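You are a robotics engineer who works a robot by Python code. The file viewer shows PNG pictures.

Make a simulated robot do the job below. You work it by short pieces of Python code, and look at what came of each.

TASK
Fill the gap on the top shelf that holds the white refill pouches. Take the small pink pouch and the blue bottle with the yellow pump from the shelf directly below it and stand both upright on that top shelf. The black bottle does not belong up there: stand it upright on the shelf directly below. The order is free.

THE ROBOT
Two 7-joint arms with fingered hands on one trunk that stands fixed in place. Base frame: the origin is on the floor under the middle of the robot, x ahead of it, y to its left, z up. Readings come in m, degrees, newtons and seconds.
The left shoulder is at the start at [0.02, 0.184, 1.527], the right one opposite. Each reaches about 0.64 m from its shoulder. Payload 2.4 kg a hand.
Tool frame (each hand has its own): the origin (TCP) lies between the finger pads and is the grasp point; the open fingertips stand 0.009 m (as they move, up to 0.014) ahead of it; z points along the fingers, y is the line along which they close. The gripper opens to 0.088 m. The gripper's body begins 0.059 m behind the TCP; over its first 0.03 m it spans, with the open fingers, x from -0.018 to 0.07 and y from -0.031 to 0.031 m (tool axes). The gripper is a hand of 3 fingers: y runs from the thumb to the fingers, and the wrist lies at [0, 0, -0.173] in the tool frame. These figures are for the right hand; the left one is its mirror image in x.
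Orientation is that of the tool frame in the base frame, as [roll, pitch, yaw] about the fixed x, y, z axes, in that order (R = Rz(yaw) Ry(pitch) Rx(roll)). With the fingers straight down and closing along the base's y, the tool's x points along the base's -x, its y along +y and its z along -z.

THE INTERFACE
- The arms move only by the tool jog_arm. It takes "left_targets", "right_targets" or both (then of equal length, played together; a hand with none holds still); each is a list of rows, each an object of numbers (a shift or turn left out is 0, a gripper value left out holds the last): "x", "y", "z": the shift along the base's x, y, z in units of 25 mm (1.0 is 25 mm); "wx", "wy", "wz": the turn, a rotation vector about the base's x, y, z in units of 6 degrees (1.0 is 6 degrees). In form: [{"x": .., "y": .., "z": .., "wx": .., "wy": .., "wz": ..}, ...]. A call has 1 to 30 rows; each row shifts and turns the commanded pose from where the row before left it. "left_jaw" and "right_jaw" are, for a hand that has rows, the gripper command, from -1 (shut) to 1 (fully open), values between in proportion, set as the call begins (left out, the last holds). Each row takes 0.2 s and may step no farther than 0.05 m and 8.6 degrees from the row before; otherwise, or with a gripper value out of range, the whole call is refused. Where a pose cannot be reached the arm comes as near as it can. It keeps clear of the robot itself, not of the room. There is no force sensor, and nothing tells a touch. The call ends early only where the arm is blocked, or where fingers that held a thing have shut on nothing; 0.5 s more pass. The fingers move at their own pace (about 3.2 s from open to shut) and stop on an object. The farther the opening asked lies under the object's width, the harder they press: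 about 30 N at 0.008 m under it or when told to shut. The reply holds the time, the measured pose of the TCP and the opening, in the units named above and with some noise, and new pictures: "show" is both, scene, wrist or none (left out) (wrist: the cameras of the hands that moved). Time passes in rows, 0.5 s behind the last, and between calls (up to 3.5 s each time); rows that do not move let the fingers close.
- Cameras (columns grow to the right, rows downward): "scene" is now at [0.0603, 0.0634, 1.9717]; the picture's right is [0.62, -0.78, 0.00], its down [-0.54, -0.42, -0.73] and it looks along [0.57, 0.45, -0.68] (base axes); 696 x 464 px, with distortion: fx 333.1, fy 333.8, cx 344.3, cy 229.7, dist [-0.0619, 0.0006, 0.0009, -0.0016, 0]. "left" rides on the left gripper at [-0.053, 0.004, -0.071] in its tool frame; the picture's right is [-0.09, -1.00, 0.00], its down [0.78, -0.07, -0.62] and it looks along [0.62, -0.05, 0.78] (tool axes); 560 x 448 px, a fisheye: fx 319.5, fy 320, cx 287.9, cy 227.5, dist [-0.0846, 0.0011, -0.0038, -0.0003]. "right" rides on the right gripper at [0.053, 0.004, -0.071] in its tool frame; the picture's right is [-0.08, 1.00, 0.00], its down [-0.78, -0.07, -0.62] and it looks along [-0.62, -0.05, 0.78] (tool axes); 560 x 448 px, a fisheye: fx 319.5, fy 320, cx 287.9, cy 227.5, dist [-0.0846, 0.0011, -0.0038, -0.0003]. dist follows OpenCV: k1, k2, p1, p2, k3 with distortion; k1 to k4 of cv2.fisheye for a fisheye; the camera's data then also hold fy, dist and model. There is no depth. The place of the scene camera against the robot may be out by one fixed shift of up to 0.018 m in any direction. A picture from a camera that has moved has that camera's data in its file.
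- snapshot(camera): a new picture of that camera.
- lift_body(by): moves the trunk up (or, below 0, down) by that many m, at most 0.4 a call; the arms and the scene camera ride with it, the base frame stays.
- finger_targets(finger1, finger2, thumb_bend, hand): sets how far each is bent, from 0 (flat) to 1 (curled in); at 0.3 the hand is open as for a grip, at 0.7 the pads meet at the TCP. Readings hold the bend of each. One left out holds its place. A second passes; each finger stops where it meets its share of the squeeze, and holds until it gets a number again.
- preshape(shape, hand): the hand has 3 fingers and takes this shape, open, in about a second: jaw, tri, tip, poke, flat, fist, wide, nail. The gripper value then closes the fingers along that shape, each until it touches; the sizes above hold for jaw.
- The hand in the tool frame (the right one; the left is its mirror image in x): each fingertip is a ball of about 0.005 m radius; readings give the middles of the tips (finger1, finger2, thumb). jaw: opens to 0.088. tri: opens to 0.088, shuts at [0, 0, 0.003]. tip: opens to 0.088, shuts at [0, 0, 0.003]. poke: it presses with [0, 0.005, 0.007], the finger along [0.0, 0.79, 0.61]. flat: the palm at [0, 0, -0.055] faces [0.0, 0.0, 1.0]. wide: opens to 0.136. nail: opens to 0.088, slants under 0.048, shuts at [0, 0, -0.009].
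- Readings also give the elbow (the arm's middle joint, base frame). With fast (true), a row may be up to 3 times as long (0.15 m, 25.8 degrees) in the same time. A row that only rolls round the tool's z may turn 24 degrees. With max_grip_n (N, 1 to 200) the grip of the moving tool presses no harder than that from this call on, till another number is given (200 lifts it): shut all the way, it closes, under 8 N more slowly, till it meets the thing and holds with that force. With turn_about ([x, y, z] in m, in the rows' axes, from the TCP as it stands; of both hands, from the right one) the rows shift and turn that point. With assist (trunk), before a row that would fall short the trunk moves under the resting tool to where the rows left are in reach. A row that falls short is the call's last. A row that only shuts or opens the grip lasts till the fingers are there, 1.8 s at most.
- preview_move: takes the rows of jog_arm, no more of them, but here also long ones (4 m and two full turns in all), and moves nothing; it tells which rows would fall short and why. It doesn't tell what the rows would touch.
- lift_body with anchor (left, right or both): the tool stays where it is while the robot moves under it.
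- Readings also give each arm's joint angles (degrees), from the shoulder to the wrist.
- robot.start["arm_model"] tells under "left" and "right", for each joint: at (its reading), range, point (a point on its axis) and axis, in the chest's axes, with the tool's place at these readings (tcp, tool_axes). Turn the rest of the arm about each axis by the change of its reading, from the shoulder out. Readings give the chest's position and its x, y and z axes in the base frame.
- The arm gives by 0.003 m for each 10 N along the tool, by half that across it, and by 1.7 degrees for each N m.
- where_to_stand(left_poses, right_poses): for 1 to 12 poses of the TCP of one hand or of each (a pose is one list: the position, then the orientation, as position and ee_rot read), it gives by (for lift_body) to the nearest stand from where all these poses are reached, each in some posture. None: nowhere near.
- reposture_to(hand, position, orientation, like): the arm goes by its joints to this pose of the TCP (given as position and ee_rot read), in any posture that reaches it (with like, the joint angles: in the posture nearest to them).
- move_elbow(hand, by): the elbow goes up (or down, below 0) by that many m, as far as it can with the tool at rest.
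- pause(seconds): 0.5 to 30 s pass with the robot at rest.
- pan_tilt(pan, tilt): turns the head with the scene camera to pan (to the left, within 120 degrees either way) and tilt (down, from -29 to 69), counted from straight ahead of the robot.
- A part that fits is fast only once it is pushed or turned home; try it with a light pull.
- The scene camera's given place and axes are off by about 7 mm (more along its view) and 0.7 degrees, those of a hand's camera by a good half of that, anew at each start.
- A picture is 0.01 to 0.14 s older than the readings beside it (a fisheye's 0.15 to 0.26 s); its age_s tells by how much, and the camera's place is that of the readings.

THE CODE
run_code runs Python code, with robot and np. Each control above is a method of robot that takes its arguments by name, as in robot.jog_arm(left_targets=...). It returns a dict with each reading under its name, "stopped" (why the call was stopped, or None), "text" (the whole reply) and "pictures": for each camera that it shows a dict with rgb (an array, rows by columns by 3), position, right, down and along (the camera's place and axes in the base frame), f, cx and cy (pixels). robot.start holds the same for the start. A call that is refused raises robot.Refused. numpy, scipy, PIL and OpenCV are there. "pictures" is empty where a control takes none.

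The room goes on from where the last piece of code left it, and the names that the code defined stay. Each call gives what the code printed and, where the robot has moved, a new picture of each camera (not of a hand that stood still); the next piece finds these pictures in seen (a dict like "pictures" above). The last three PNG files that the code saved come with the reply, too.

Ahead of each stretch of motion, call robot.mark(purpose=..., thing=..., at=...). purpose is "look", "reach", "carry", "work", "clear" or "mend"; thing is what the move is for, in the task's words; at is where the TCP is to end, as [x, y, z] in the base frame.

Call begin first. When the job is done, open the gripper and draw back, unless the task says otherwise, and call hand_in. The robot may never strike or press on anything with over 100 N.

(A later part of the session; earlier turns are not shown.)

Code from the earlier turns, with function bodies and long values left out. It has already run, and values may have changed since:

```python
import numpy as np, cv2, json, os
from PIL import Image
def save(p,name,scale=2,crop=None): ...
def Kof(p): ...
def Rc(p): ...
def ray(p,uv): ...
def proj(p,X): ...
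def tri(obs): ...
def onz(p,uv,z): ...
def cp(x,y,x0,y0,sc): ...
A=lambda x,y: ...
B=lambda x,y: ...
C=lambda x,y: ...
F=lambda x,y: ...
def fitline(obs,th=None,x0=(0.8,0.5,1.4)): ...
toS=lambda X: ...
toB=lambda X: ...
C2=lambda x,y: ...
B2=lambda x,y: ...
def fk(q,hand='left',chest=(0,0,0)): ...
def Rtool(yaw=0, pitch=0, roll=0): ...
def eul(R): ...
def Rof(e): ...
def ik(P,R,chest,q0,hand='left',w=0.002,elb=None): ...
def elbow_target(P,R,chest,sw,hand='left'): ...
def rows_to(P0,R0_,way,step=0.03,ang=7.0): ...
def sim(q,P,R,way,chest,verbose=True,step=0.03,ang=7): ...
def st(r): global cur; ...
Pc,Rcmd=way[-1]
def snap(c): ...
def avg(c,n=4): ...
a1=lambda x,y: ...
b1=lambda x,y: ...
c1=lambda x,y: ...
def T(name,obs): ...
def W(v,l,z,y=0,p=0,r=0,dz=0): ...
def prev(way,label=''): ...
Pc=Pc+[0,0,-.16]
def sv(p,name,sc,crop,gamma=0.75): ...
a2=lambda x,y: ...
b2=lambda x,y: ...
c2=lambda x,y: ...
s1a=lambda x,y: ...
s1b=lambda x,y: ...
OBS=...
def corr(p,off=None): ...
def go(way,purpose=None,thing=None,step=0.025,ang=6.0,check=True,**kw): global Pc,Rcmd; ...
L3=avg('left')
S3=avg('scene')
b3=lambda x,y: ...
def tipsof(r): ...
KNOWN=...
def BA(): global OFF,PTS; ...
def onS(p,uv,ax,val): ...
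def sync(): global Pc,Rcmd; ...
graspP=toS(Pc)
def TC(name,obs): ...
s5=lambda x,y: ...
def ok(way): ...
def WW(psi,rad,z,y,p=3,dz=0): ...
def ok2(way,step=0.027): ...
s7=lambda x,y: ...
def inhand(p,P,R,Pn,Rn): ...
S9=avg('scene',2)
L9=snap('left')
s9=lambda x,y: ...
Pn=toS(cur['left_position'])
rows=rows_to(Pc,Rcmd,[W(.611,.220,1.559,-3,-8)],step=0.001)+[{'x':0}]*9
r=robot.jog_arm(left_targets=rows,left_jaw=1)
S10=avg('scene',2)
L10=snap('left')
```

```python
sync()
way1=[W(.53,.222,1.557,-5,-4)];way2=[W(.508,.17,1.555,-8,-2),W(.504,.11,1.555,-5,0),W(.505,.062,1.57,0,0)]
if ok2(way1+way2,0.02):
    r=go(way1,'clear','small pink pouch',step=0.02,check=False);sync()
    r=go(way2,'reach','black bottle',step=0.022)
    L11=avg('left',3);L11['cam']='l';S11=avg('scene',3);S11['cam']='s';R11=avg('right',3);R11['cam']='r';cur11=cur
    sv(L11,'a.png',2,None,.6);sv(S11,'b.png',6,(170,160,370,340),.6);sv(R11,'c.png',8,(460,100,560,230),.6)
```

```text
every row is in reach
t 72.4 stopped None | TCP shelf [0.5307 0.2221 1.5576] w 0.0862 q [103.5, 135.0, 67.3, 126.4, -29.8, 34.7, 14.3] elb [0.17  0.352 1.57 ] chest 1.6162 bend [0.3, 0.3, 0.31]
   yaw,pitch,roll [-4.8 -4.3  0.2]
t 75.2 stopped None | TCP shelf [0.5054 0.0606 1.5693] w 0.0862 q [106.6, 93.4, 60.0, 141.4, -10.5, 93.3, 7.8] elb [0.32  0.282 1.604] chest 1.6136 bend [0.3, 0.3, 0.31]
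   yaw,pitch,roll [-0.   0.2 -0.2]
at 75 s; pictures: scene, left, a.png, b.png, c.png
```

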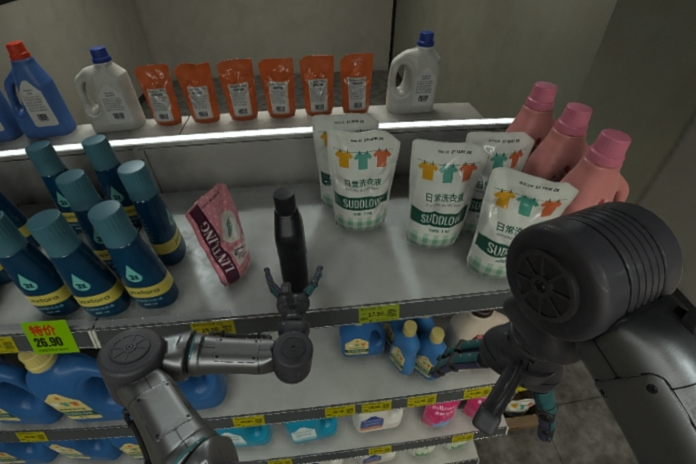

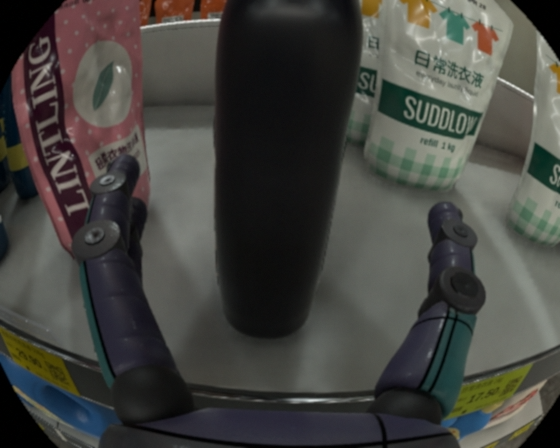

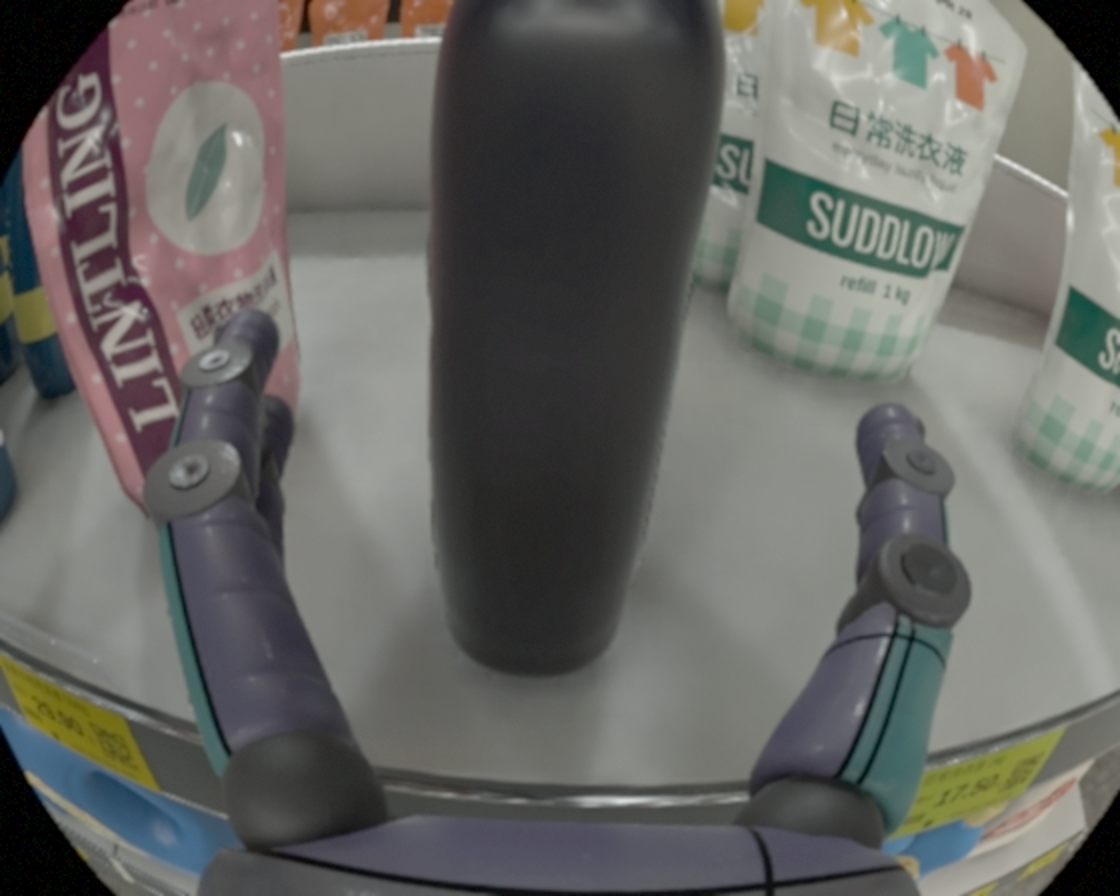

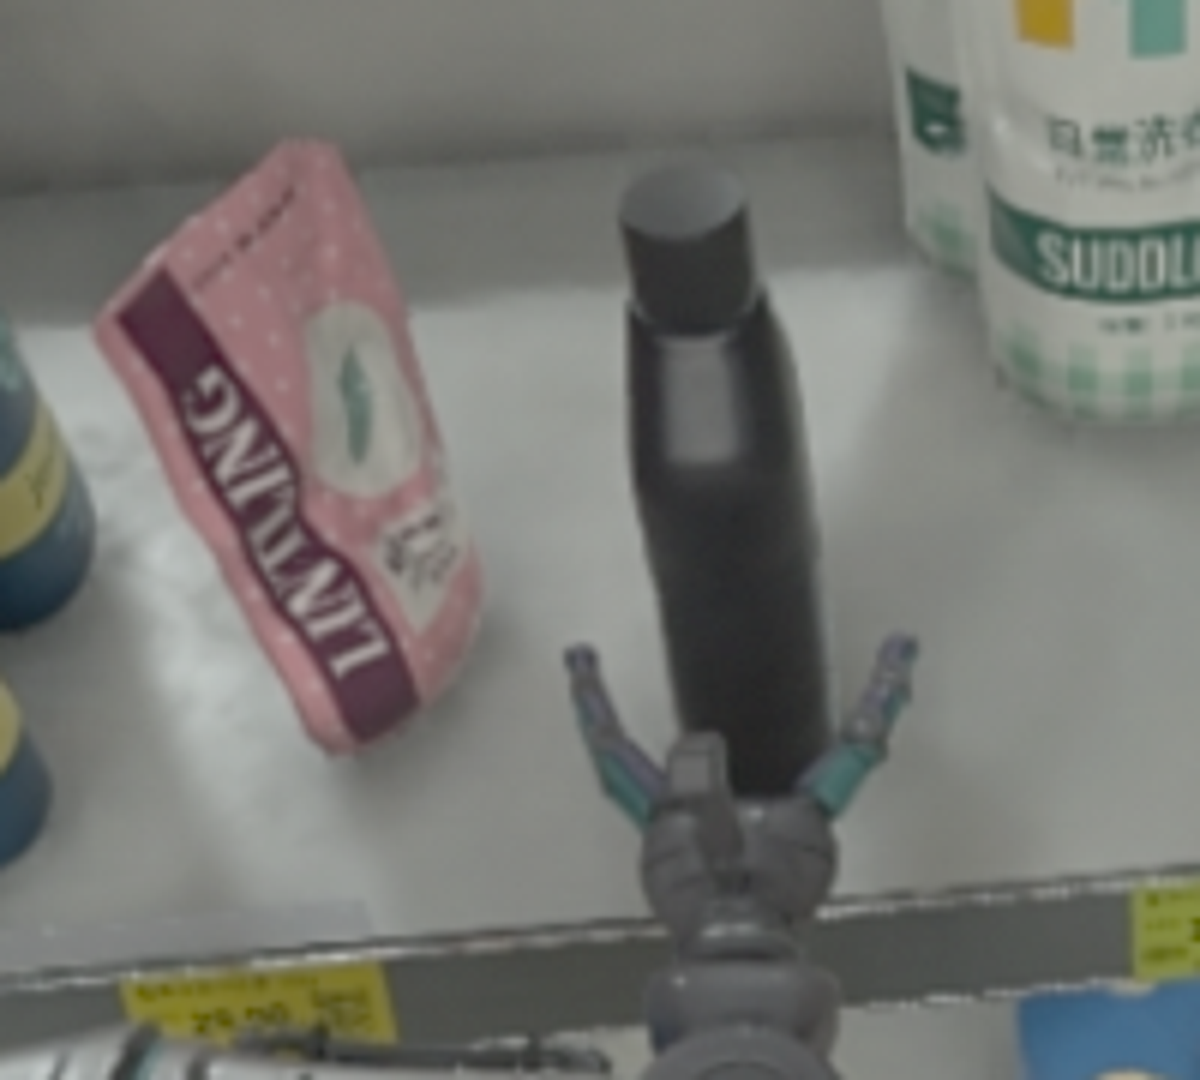

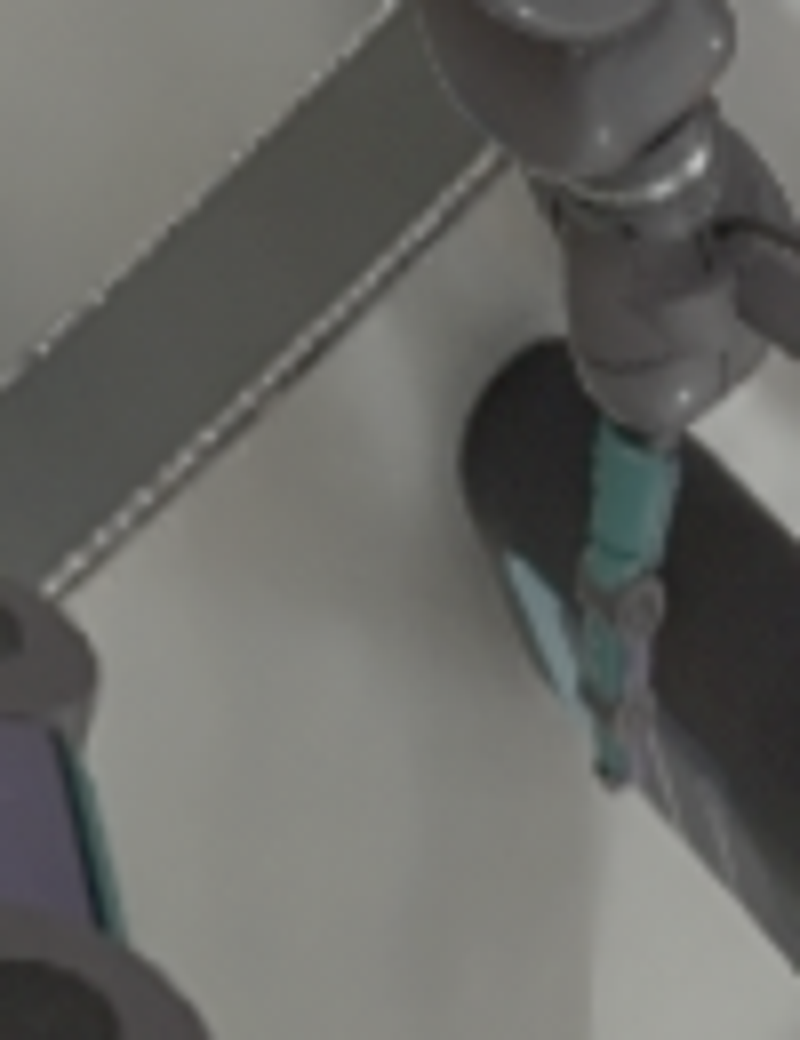

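```python
s11=lambda x,y:cp(x,y,170,160,6);r11=lambda x,y:cp(x,y,460,100,8)
OBS['top tr'].append((L11,F(1066,727)));OBS['29 tr']+=[(L11,F(122,719)),(S11,s11(381,963))];OBS['29 br']+=[(L11,F(160,790)),(S11,s11(399,1040))]
OBS['29 tl'].append((S11,s11(119,985)));OBS['top tl'].append((S11,s11(1132,893)))
OBS['black cap top'].append((S11,s11(683,197)));OBS['black base front'].append((L11,F(535,675)))
t11=tipsof(cur11);KNOWN+=[(S11,s11(580,657),t11[0],1.5),(S11,s11(902,648),t11[2],1.5),(R11,r11(612,772),t11[2],1.5)]
BA()
for a,b in [((436,80),(724,100)),((428,260),(690,290)),((429,420),(664,440)),((436,560),(636,575))]:
    p,q=onS(L11,F(*a),0,.56),onS(L11,F(*b),0,.56);print(p,q,(p[1]+q[1])/2)
print(onS(L11,F(535,675),2,1.452), toS(corr(L11)['position']))
print('rail',[onS(L11,F(*q),0,.503) for q in [(600,783),(1000,732),(100,690)]])
print('front R',[onS(R11,r11(*q),1,.072) for q in [(690,430),(795,535)]])
```

```text
cost 118.02084364895863 181
s [-0.0006 -0.      0.0044] [ 0.1675 -0.3559 -0.0226]
l [0.0003 0.0033 0.0018] [-0.377  -0.0744 -0.4665]
r [-0.0005  0.0025 -0.0038] [-0.191   0.5996  0.2159]
A tl [0.4422 0.0292 1.016 ] 0.6 sdz 0.0023
A tr [ 0.4434 -0.0597  1.0169] 0.7 sdz 0.0016
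A bl [0.4282 0.0296 0.9863] 0.8 sdz 0.0026
B tl [ 0.4433 -0.0793  1.0167] 1.1 sdz 0.0016
B tr [ 0.4437 -0.1689  1.0184] 0.7 sdz 0.002
Z tr [0.4397 0.206  1.0193] 1.6 sdz 0.0039
Z tl [0.4402 0.2941 1.0217] 0.5 sdz 0.0025
top tl [ 0.4925 -0.0661  1.4484] 0.8 sdz 0.002
top bl [ 0.479  -0.066   1.4095] 0.4 sdz 0.0024
top tr [ 0.4931 -0.155   1.4469] 0.3 sdz 0.0016
29 tl [0.4895 0.2876 1.4478] 0.7 sdz 0.0052
29 tr [0.4905 0.1984 1.4466] 1.2 sdz 0.0018
29 br [0.4779 0.1997 1.4102] 1.2 sdz 0.002
p near bottom [0.4896 0.1044 1.0244] 0.6 sdz 0.002
p near top [0.4734 0.1115 1.2478] 0.5 sdz 0.0025
p far top [0.5944 0.1172 1.2359] 0.8 sdz 0.0042
p band far [0.5103 0.1149 1.2456] 0.3 sdz 0.0032
p band near [0.4833 0.1109 1.2474] 0.5 sdz 0.0026
pump dot [ 0.588  -0.0832  1.1259] 0.4 sdz 0.0013
pump green [ 0.5867 -0.0833  1.1048] 0.5 sdz 0.0013
pump red [ 0.5874 -0.1027  1.1047] 0.5 sdz 0.0013
nozzle [ 0.6183 -0.042   1.2366] 1.3 sdz 0.0012
nb dot [ 0.5395 -0.1988  1.1336] 0.2 sdz 0.0023
black cap top [0.5826 0.0635 1.6965] 0.4 sdz 0.0023
black base front [0.5313 0.062  1.4565] 0.9 sdz 0.0032
[0.56   0.0908 1.6079] [0.56   0.0342 1.6091] 0.06254191300031565
[0.56   0.0913 1.5673] [0.56   0.0344 1.5652] 0.0628488351782872
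[0.56   0.092  1.5245] [0.56   0.0331 1.524 ] 0.06257456636541478
[0.56  0.093 1.472] [0.56   0.0319 1.472 ] 0.06241931104680479
[0.5342 0.0606 1.452 ] [0.434  0.0638 1.6184]
rail [array([0.503 , 0.0398, 1.4401]), array([ 0.503 , -0.1174,  1.4425]), array([0.503 , 0.2259, 1.4323])]
front R [array([0.4995, 0.072 , 1.5321]), array([0.5016, 0.072 , 1.5666])]
at 75 s; pictures: none, as the robot has not moved
```

```python
sync()
r=go([W(.54,.0628,1.585,0,0),W(.574,.0632,1.588,1,0)],'reach','black bottle',step=0.015,max_grip_n=200)
if r and not r['stopped']:
    L12=snap('left');L12['cam']='l';sv(L12,'a.png',2,None,.6)
    r=robot.jog_arm(left_targets=[{'x':0}],left_jaw=-1);st(r);print(r['left_fingertips'])
    S12=avg('scene',2);S12['cam']='s';sv(S12,'b.png',6,(170,160,370,340),.6);cur12=cur
```

```text
t 77.0 stopped None | TCP shelf [0.5729 0.0636 1.5896] w 0.0862 q [110.2, 90.1, 63.0, 123.6, -5.0, 79.2, 6.0] elb [0.331 0.27  1.61 ] chest 1.6136 bend [0.3, 0.3, 0.31]
   yaw,pitch,roll [ 0.8 -0.2 -0.2]
t 79.6 stopped None | TCP shelf [0.573  0.0638 1.5894] w 0.0479 q [110.2, 90.1, 63.0, 123.6, -5.0, 79.3, 6.0] elb [0.331 0.27  1.61 ] chest 1.6136 bend [0.46, 0.46, 0.5]
   yaw,pitch,roll [ 0.9 -0.2 -0.2]
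[[-0.0082, 0.0318, 0.0034], [0.0084, 0.0307, 0.0033], [0.0002, -0.0287, 0.0018]]
at 80 s; pictures: scene, left, a.png, b.png
```

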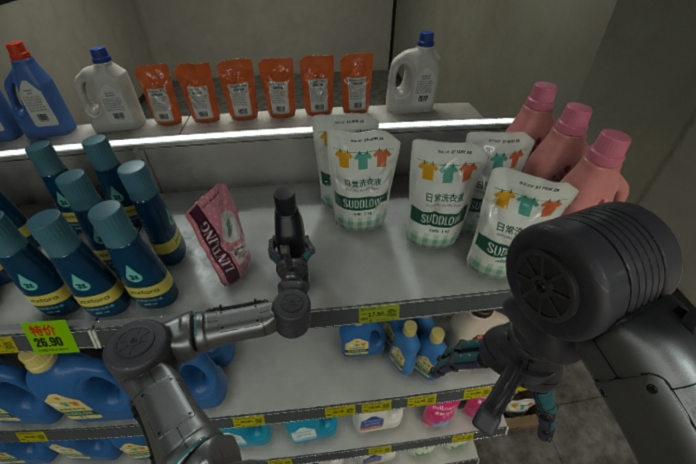

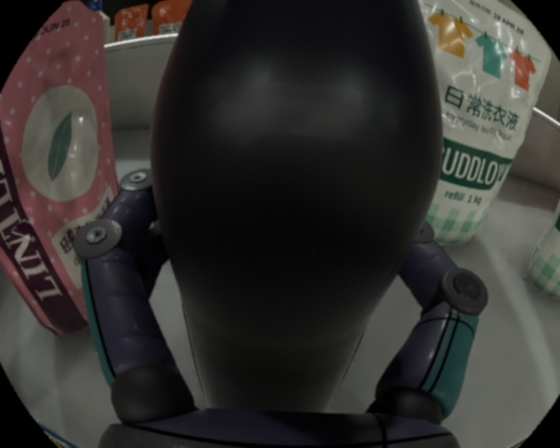

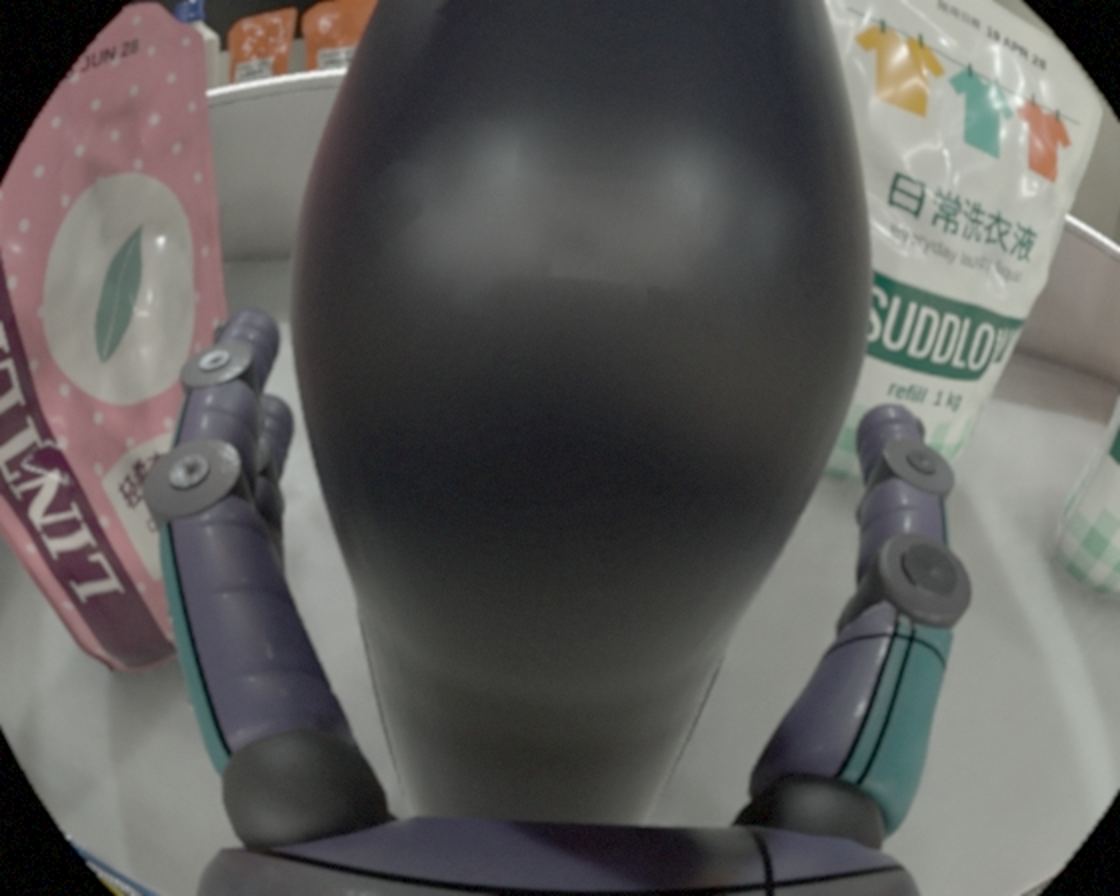

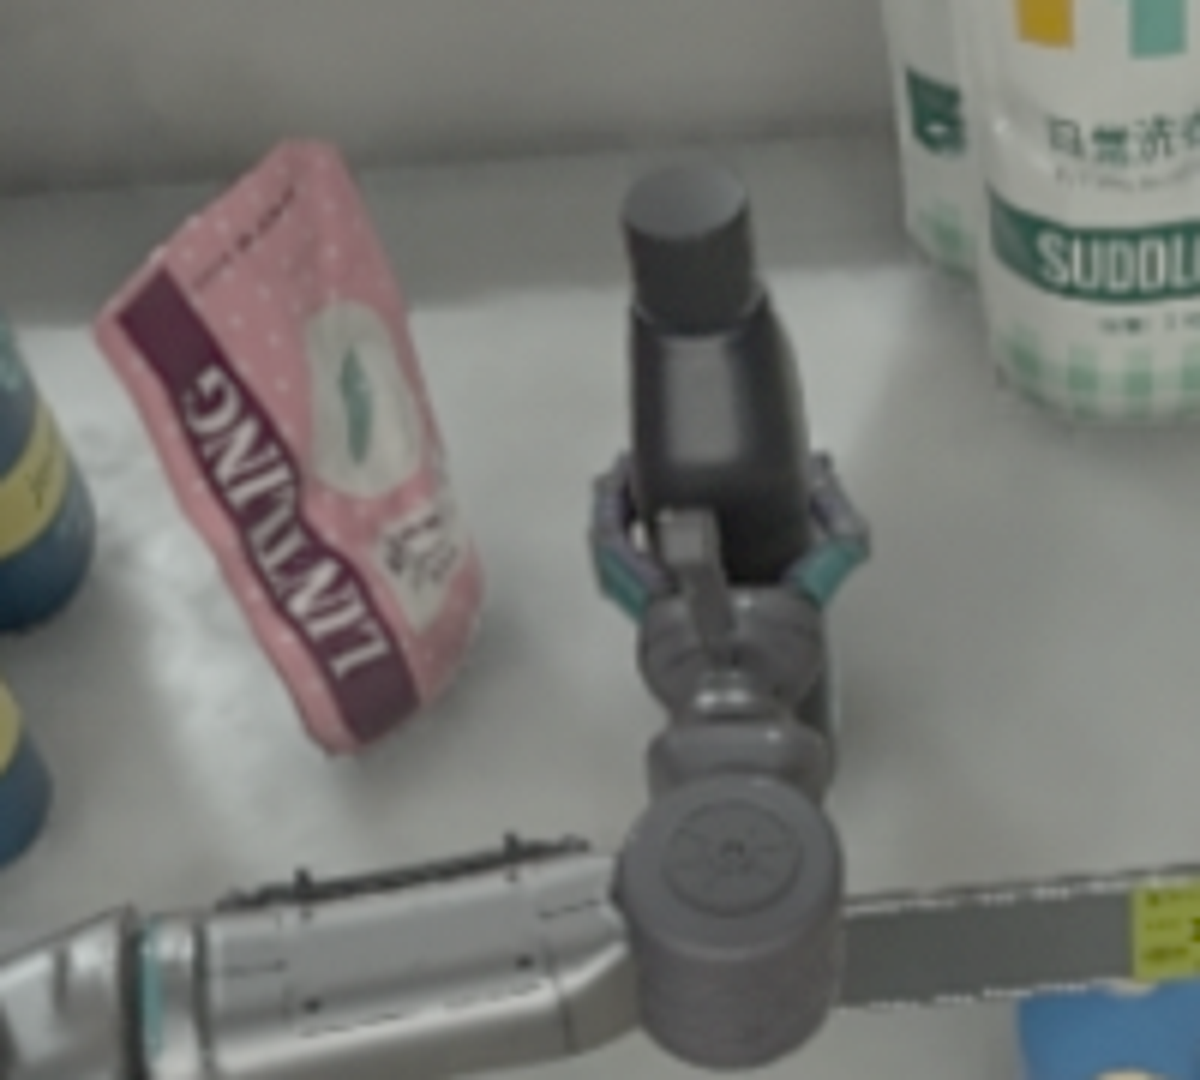

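```python
sync();gB=toS(Pc)
r=go([W(.568,.062,1.62,0,0)],'carry','black bottle',step=0.011)
S13=avg('scene',2);S13['cam']='s';sv(S13,'b.png',6,(170,160,370,340),.6);R13=avg('right',2);R13['cam']='r';sv(R13,'c.png',8,(460,100,560,230),.6);cur13=cur
sync()
wayA=[WW(-28,.208,1.62,-14,0),WW(-55,.208,1.615,-42,0),WW(-55,.19,1.52,-36,0),W(.39,-.05,1.43,-20,0)]
wayB=lambda d:[W(.47,.07,1.19,-5,0,dz=d),W(.55,.14,1.185,0,0,dz=d),W(.55,.14,1.165,0,0,dz=d)]
ok2(wayA);ok(wayA+wayB(.235));print([toS(w[0]) for w in wayA])
```

```text
t 81.1 stopped None | TCP shelf [0.5692 0.0601 1.6187] w 0.0479 q [114.7, 91.0, 67.1, 125.6, 1.2, 79.4, -1.9] elb [0.326 0.274 1.614] chest 1.6138 bend [0.46, 0.46, 0.5]
   yaw,pitch,roll [0.2 0.3 0.2]
every row is in reach
every row is in reach
[array([ 0.4945, -0.0225,  1.62  ]), array([ 0.3909, -0.1691,  1.615 ]), array([ 0.3919, -0.1403,  1.52  ]), array([ 0.39, -0.05,  1.43])]
at 81 s; pictures: scene, left, b.png, c.png
```

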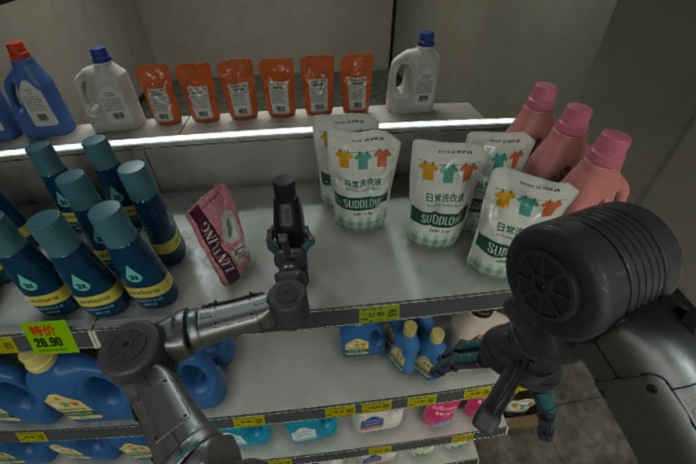

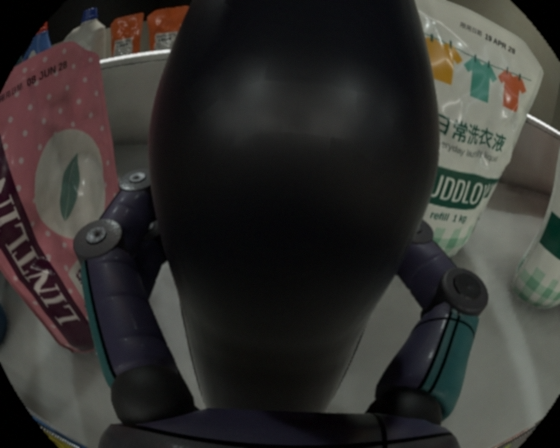

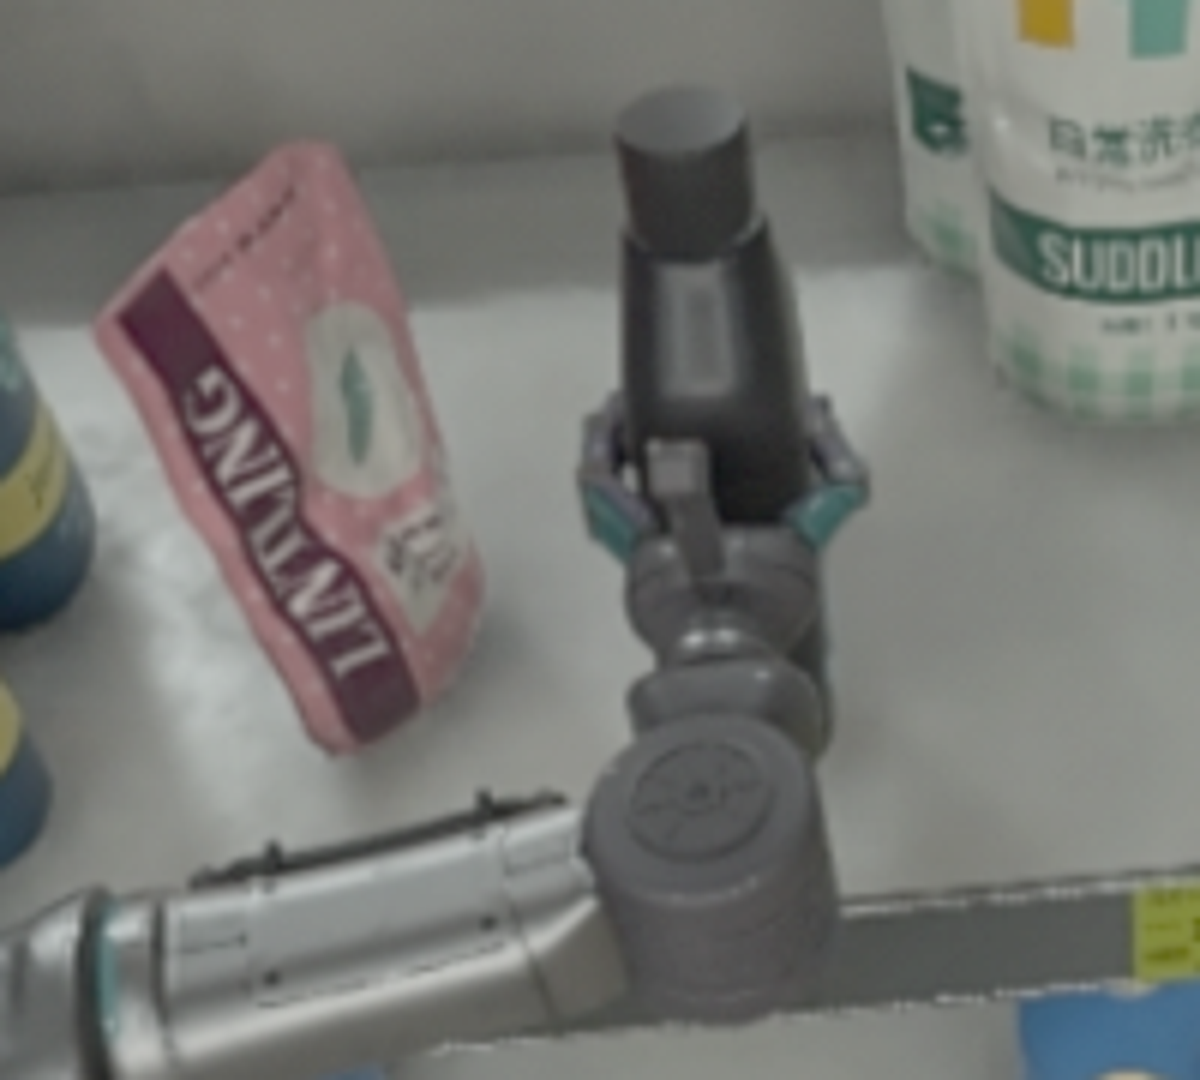

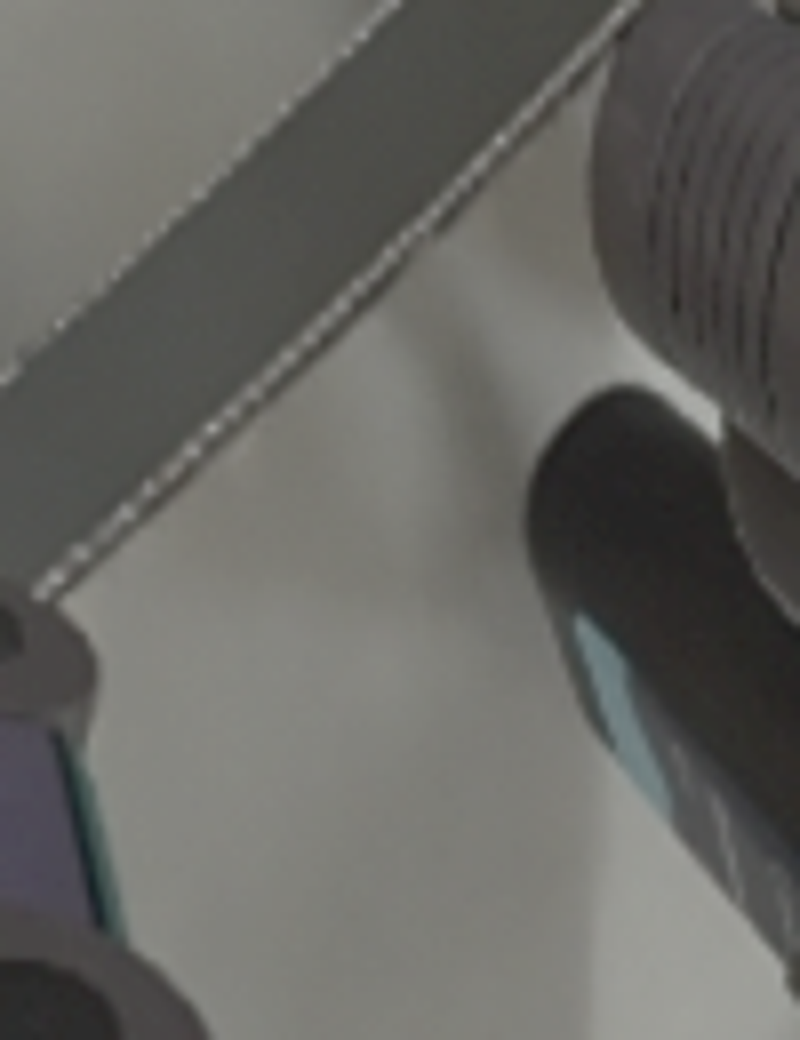

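```python
r=go(wayA,'carry','black bottle',step=0.025)
if r and not r['stopped']:
    sync();robot.mark(purpose='carry',thing='black bottle',at=list(map(float,Pc+[0,0,-.23])))
    r=robot.lift_body(by=-0.23);st(r);sync()
    S14=avg('scene',2);S14['cam']='s';R14=avg('right',2);R14['cam']='r';cur14=cur
    r=go([W(.47,.07,1.195,-5,0),W(.55,.14,1.185,0,-.3)],'carry','black bottle',step=0.022)
    S15=avg('scene',3);S15['cam']='s';R15=avg('right',3);R15['cam']='r';L15=avg('left',2);L15['cam']='l';cur15=cur
    sv(S15,'a.png',5,(190,220,470,420),.6);sv(R15,'b.png',6,(360,20,560,220),.6);sv(S14,'c.png',4,(190,220,520,464),.6)
```

```text
t 86.1 stopped None | TCP shelf [ 0.3887 -0.048   1.4293] w 0.0479 q [58.1, 55.5, 64.7, 134.0, -42.6, 115.4, 21.6] elb [0.364 0.159 1.522] chest 1.6143 bend [0.46, 0.46, 0.5]
   yaw,pitch,roll [-20.1  -0.3   0. ]
t 89.5 stopped None | TCP shelf [ 0.3895 -0.0484  1.2019] w 0.0479 q [58.1, 55.6, 64.9, 134.0, -42.4, 115.1, 21.6] elb [0.36  0.162 1.293] chest 1.384 bend [0.46, 0.46, 0.5]
   yaw,pitch,roll [-20.   -0.3   0. ]
t 92.3 stopped None | TCP shelf [0.5508 0.1385 1.1827] w 0.0479 q [59.7, 87.2, 66.4, 109.5, -34.9, 82.7, 49.4] elb [0.327 0.272 1.355] chest 1.3836 bend [0.46, 0.46, 0.5]
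   yaw,pitch,roll [-0.3 -0.  -0.1]
at 92 s; pictures: scene, right, left, a.png, b.png, c.png
```

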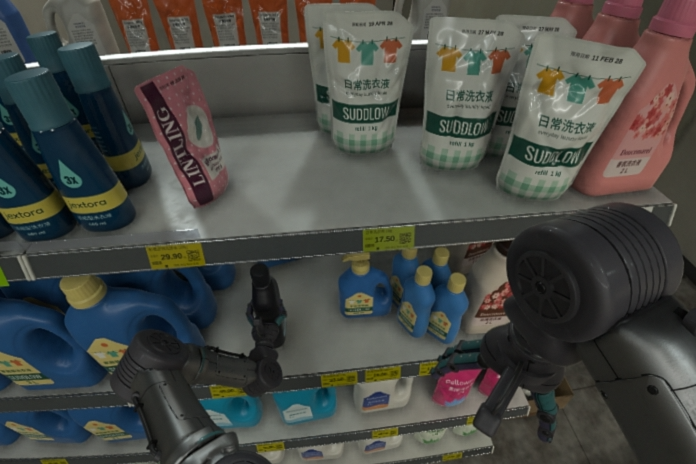

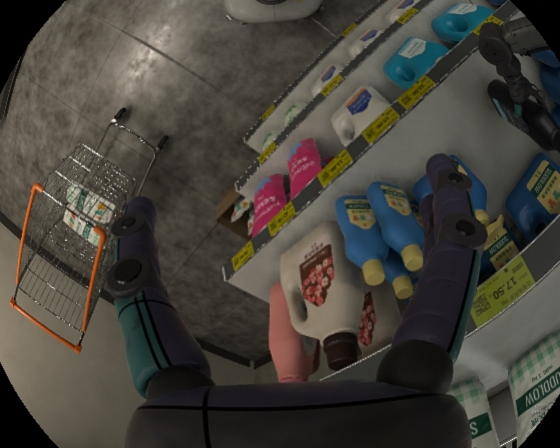

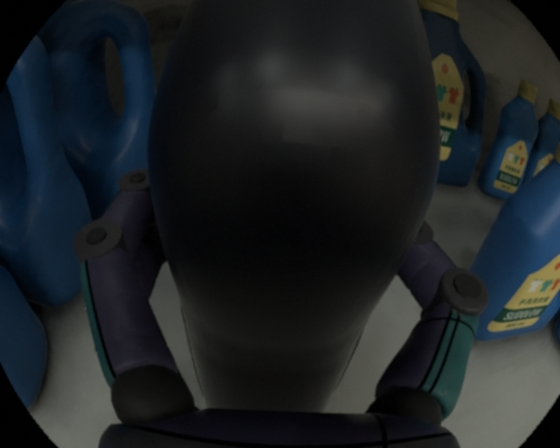

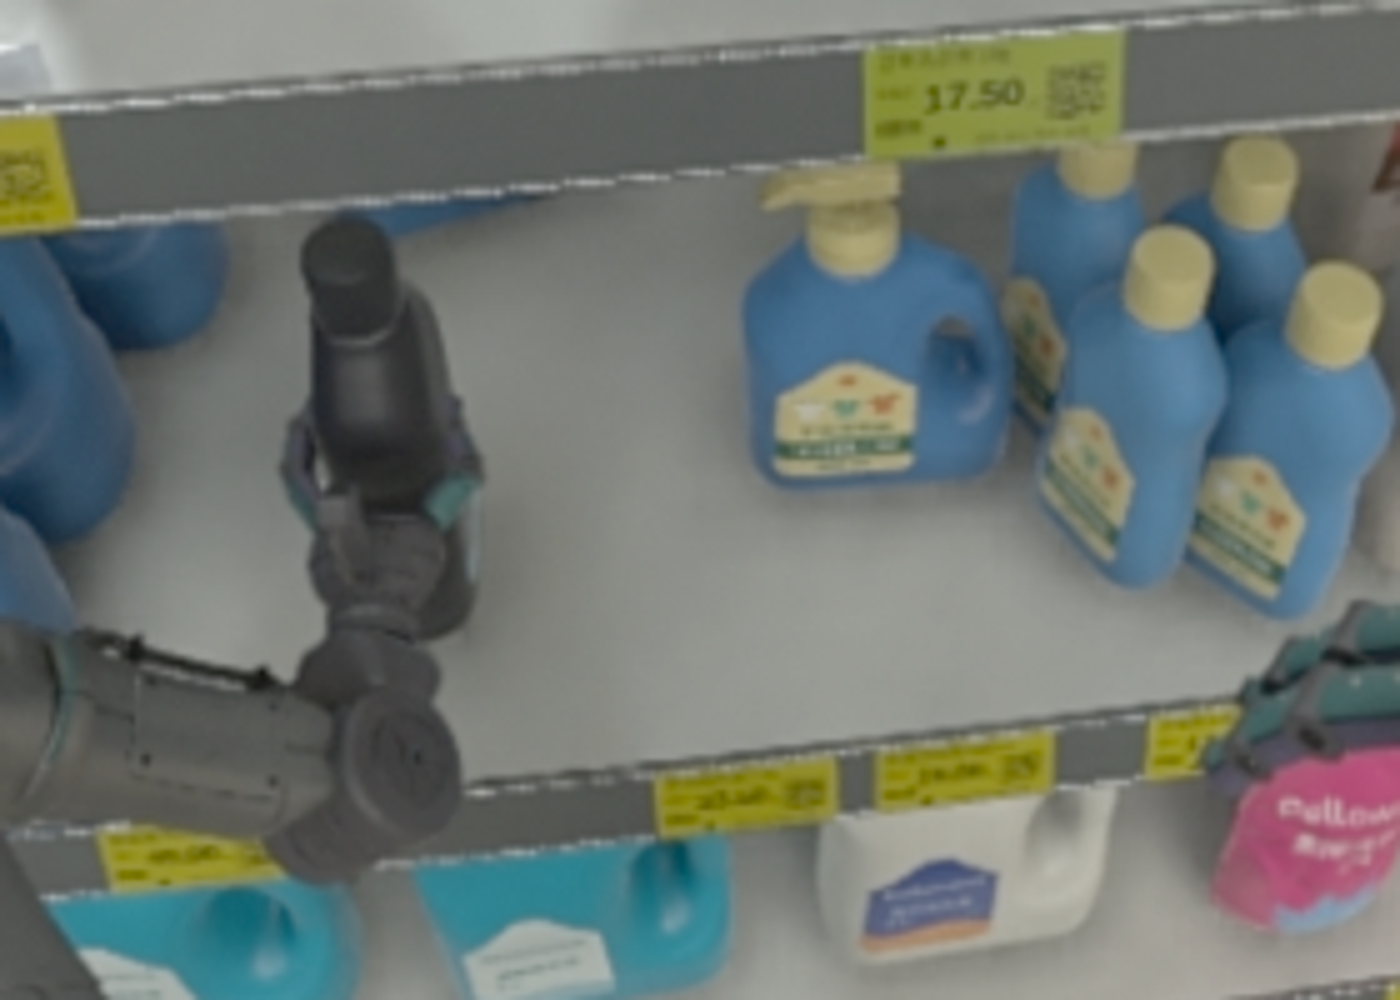

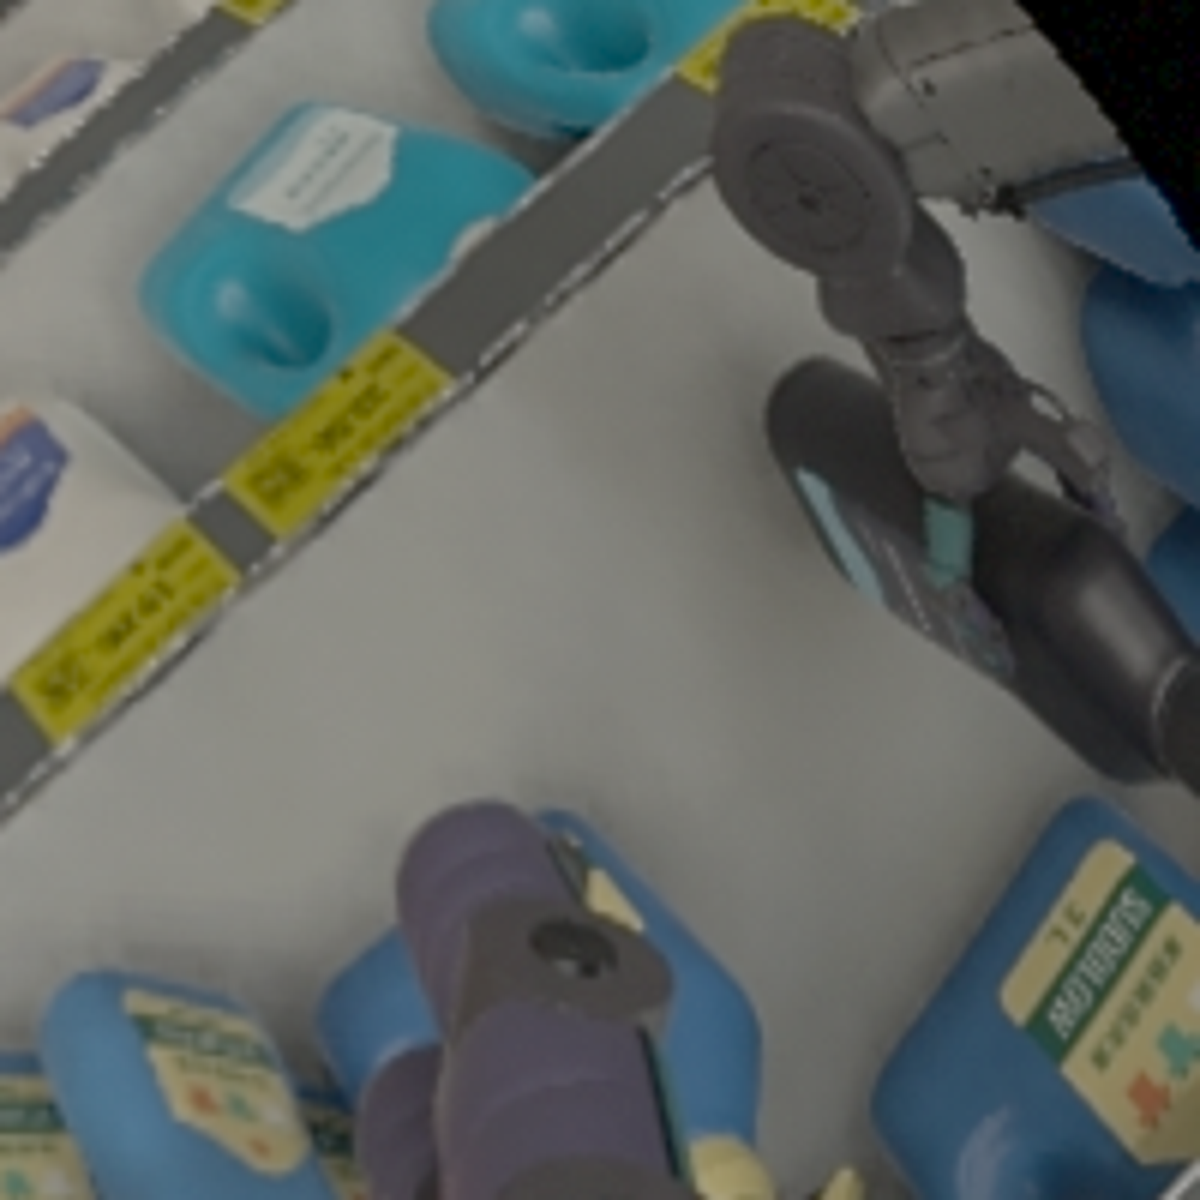

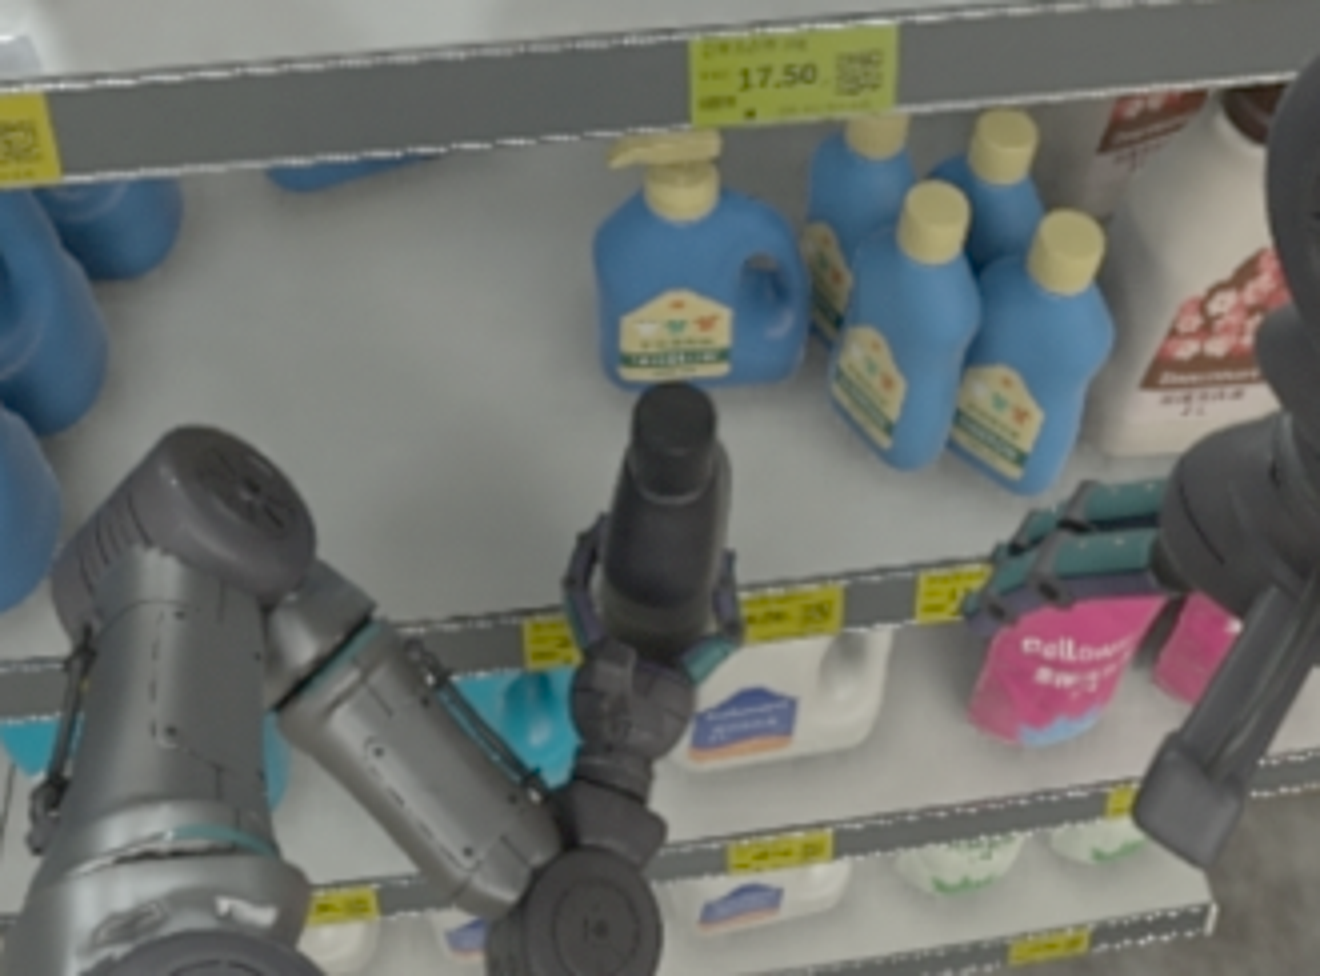

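```python
sync()
r=go([W(.551,.139,1.168,0,-.1),W(.551,.139,1.159,0,0)],'carry','black bottle',step=0.005)
S16=avg('scene',3);S16['cam']='s';R16=avg('right',3);R16['cam']='r';L16=avg('left',2);L16['cam']='l';cur16=cur
print(cur15['left_fingertips'],cur['left_fingertips'])
sv(S16,'a.png',5,(190,220,470,420),.6);sv(R16,'b.png',6,(360,20,560,220),.6)
g=lambda p:(255*(p['rgb']/255.)**.6).astype(np.uint8)
Image.fromarray(np.hstack([g(L15),g(L16)])).save('c.png')
```

```text
t 93.8 stopped None | TCP shelf [0.5508 0.1387 1.1603] w 0.0479 q [57.2, 82.1, 64.1, 104.0, -34.7, 85.6, 54.0] elb [0.335 0.255 1.346] chest 1.3836 bend [0.46, 0.46, 0.5]
   yaw,pitch,roll [ 0.  -0.4 -0. ]
[[-0.0082, 0.0318, 0.0034], [0.0084, 0.0307, 0.0033], [0.0002, -0.0287, 0.0018]] [[-0.0082, 0.0318, 0.0034], [0.0084, 0.0307, 0.0033], [0.0002, -0.0287, 0.0018]]
at 94 s; pictures: scene, left, a.png, b.png, c.png
```

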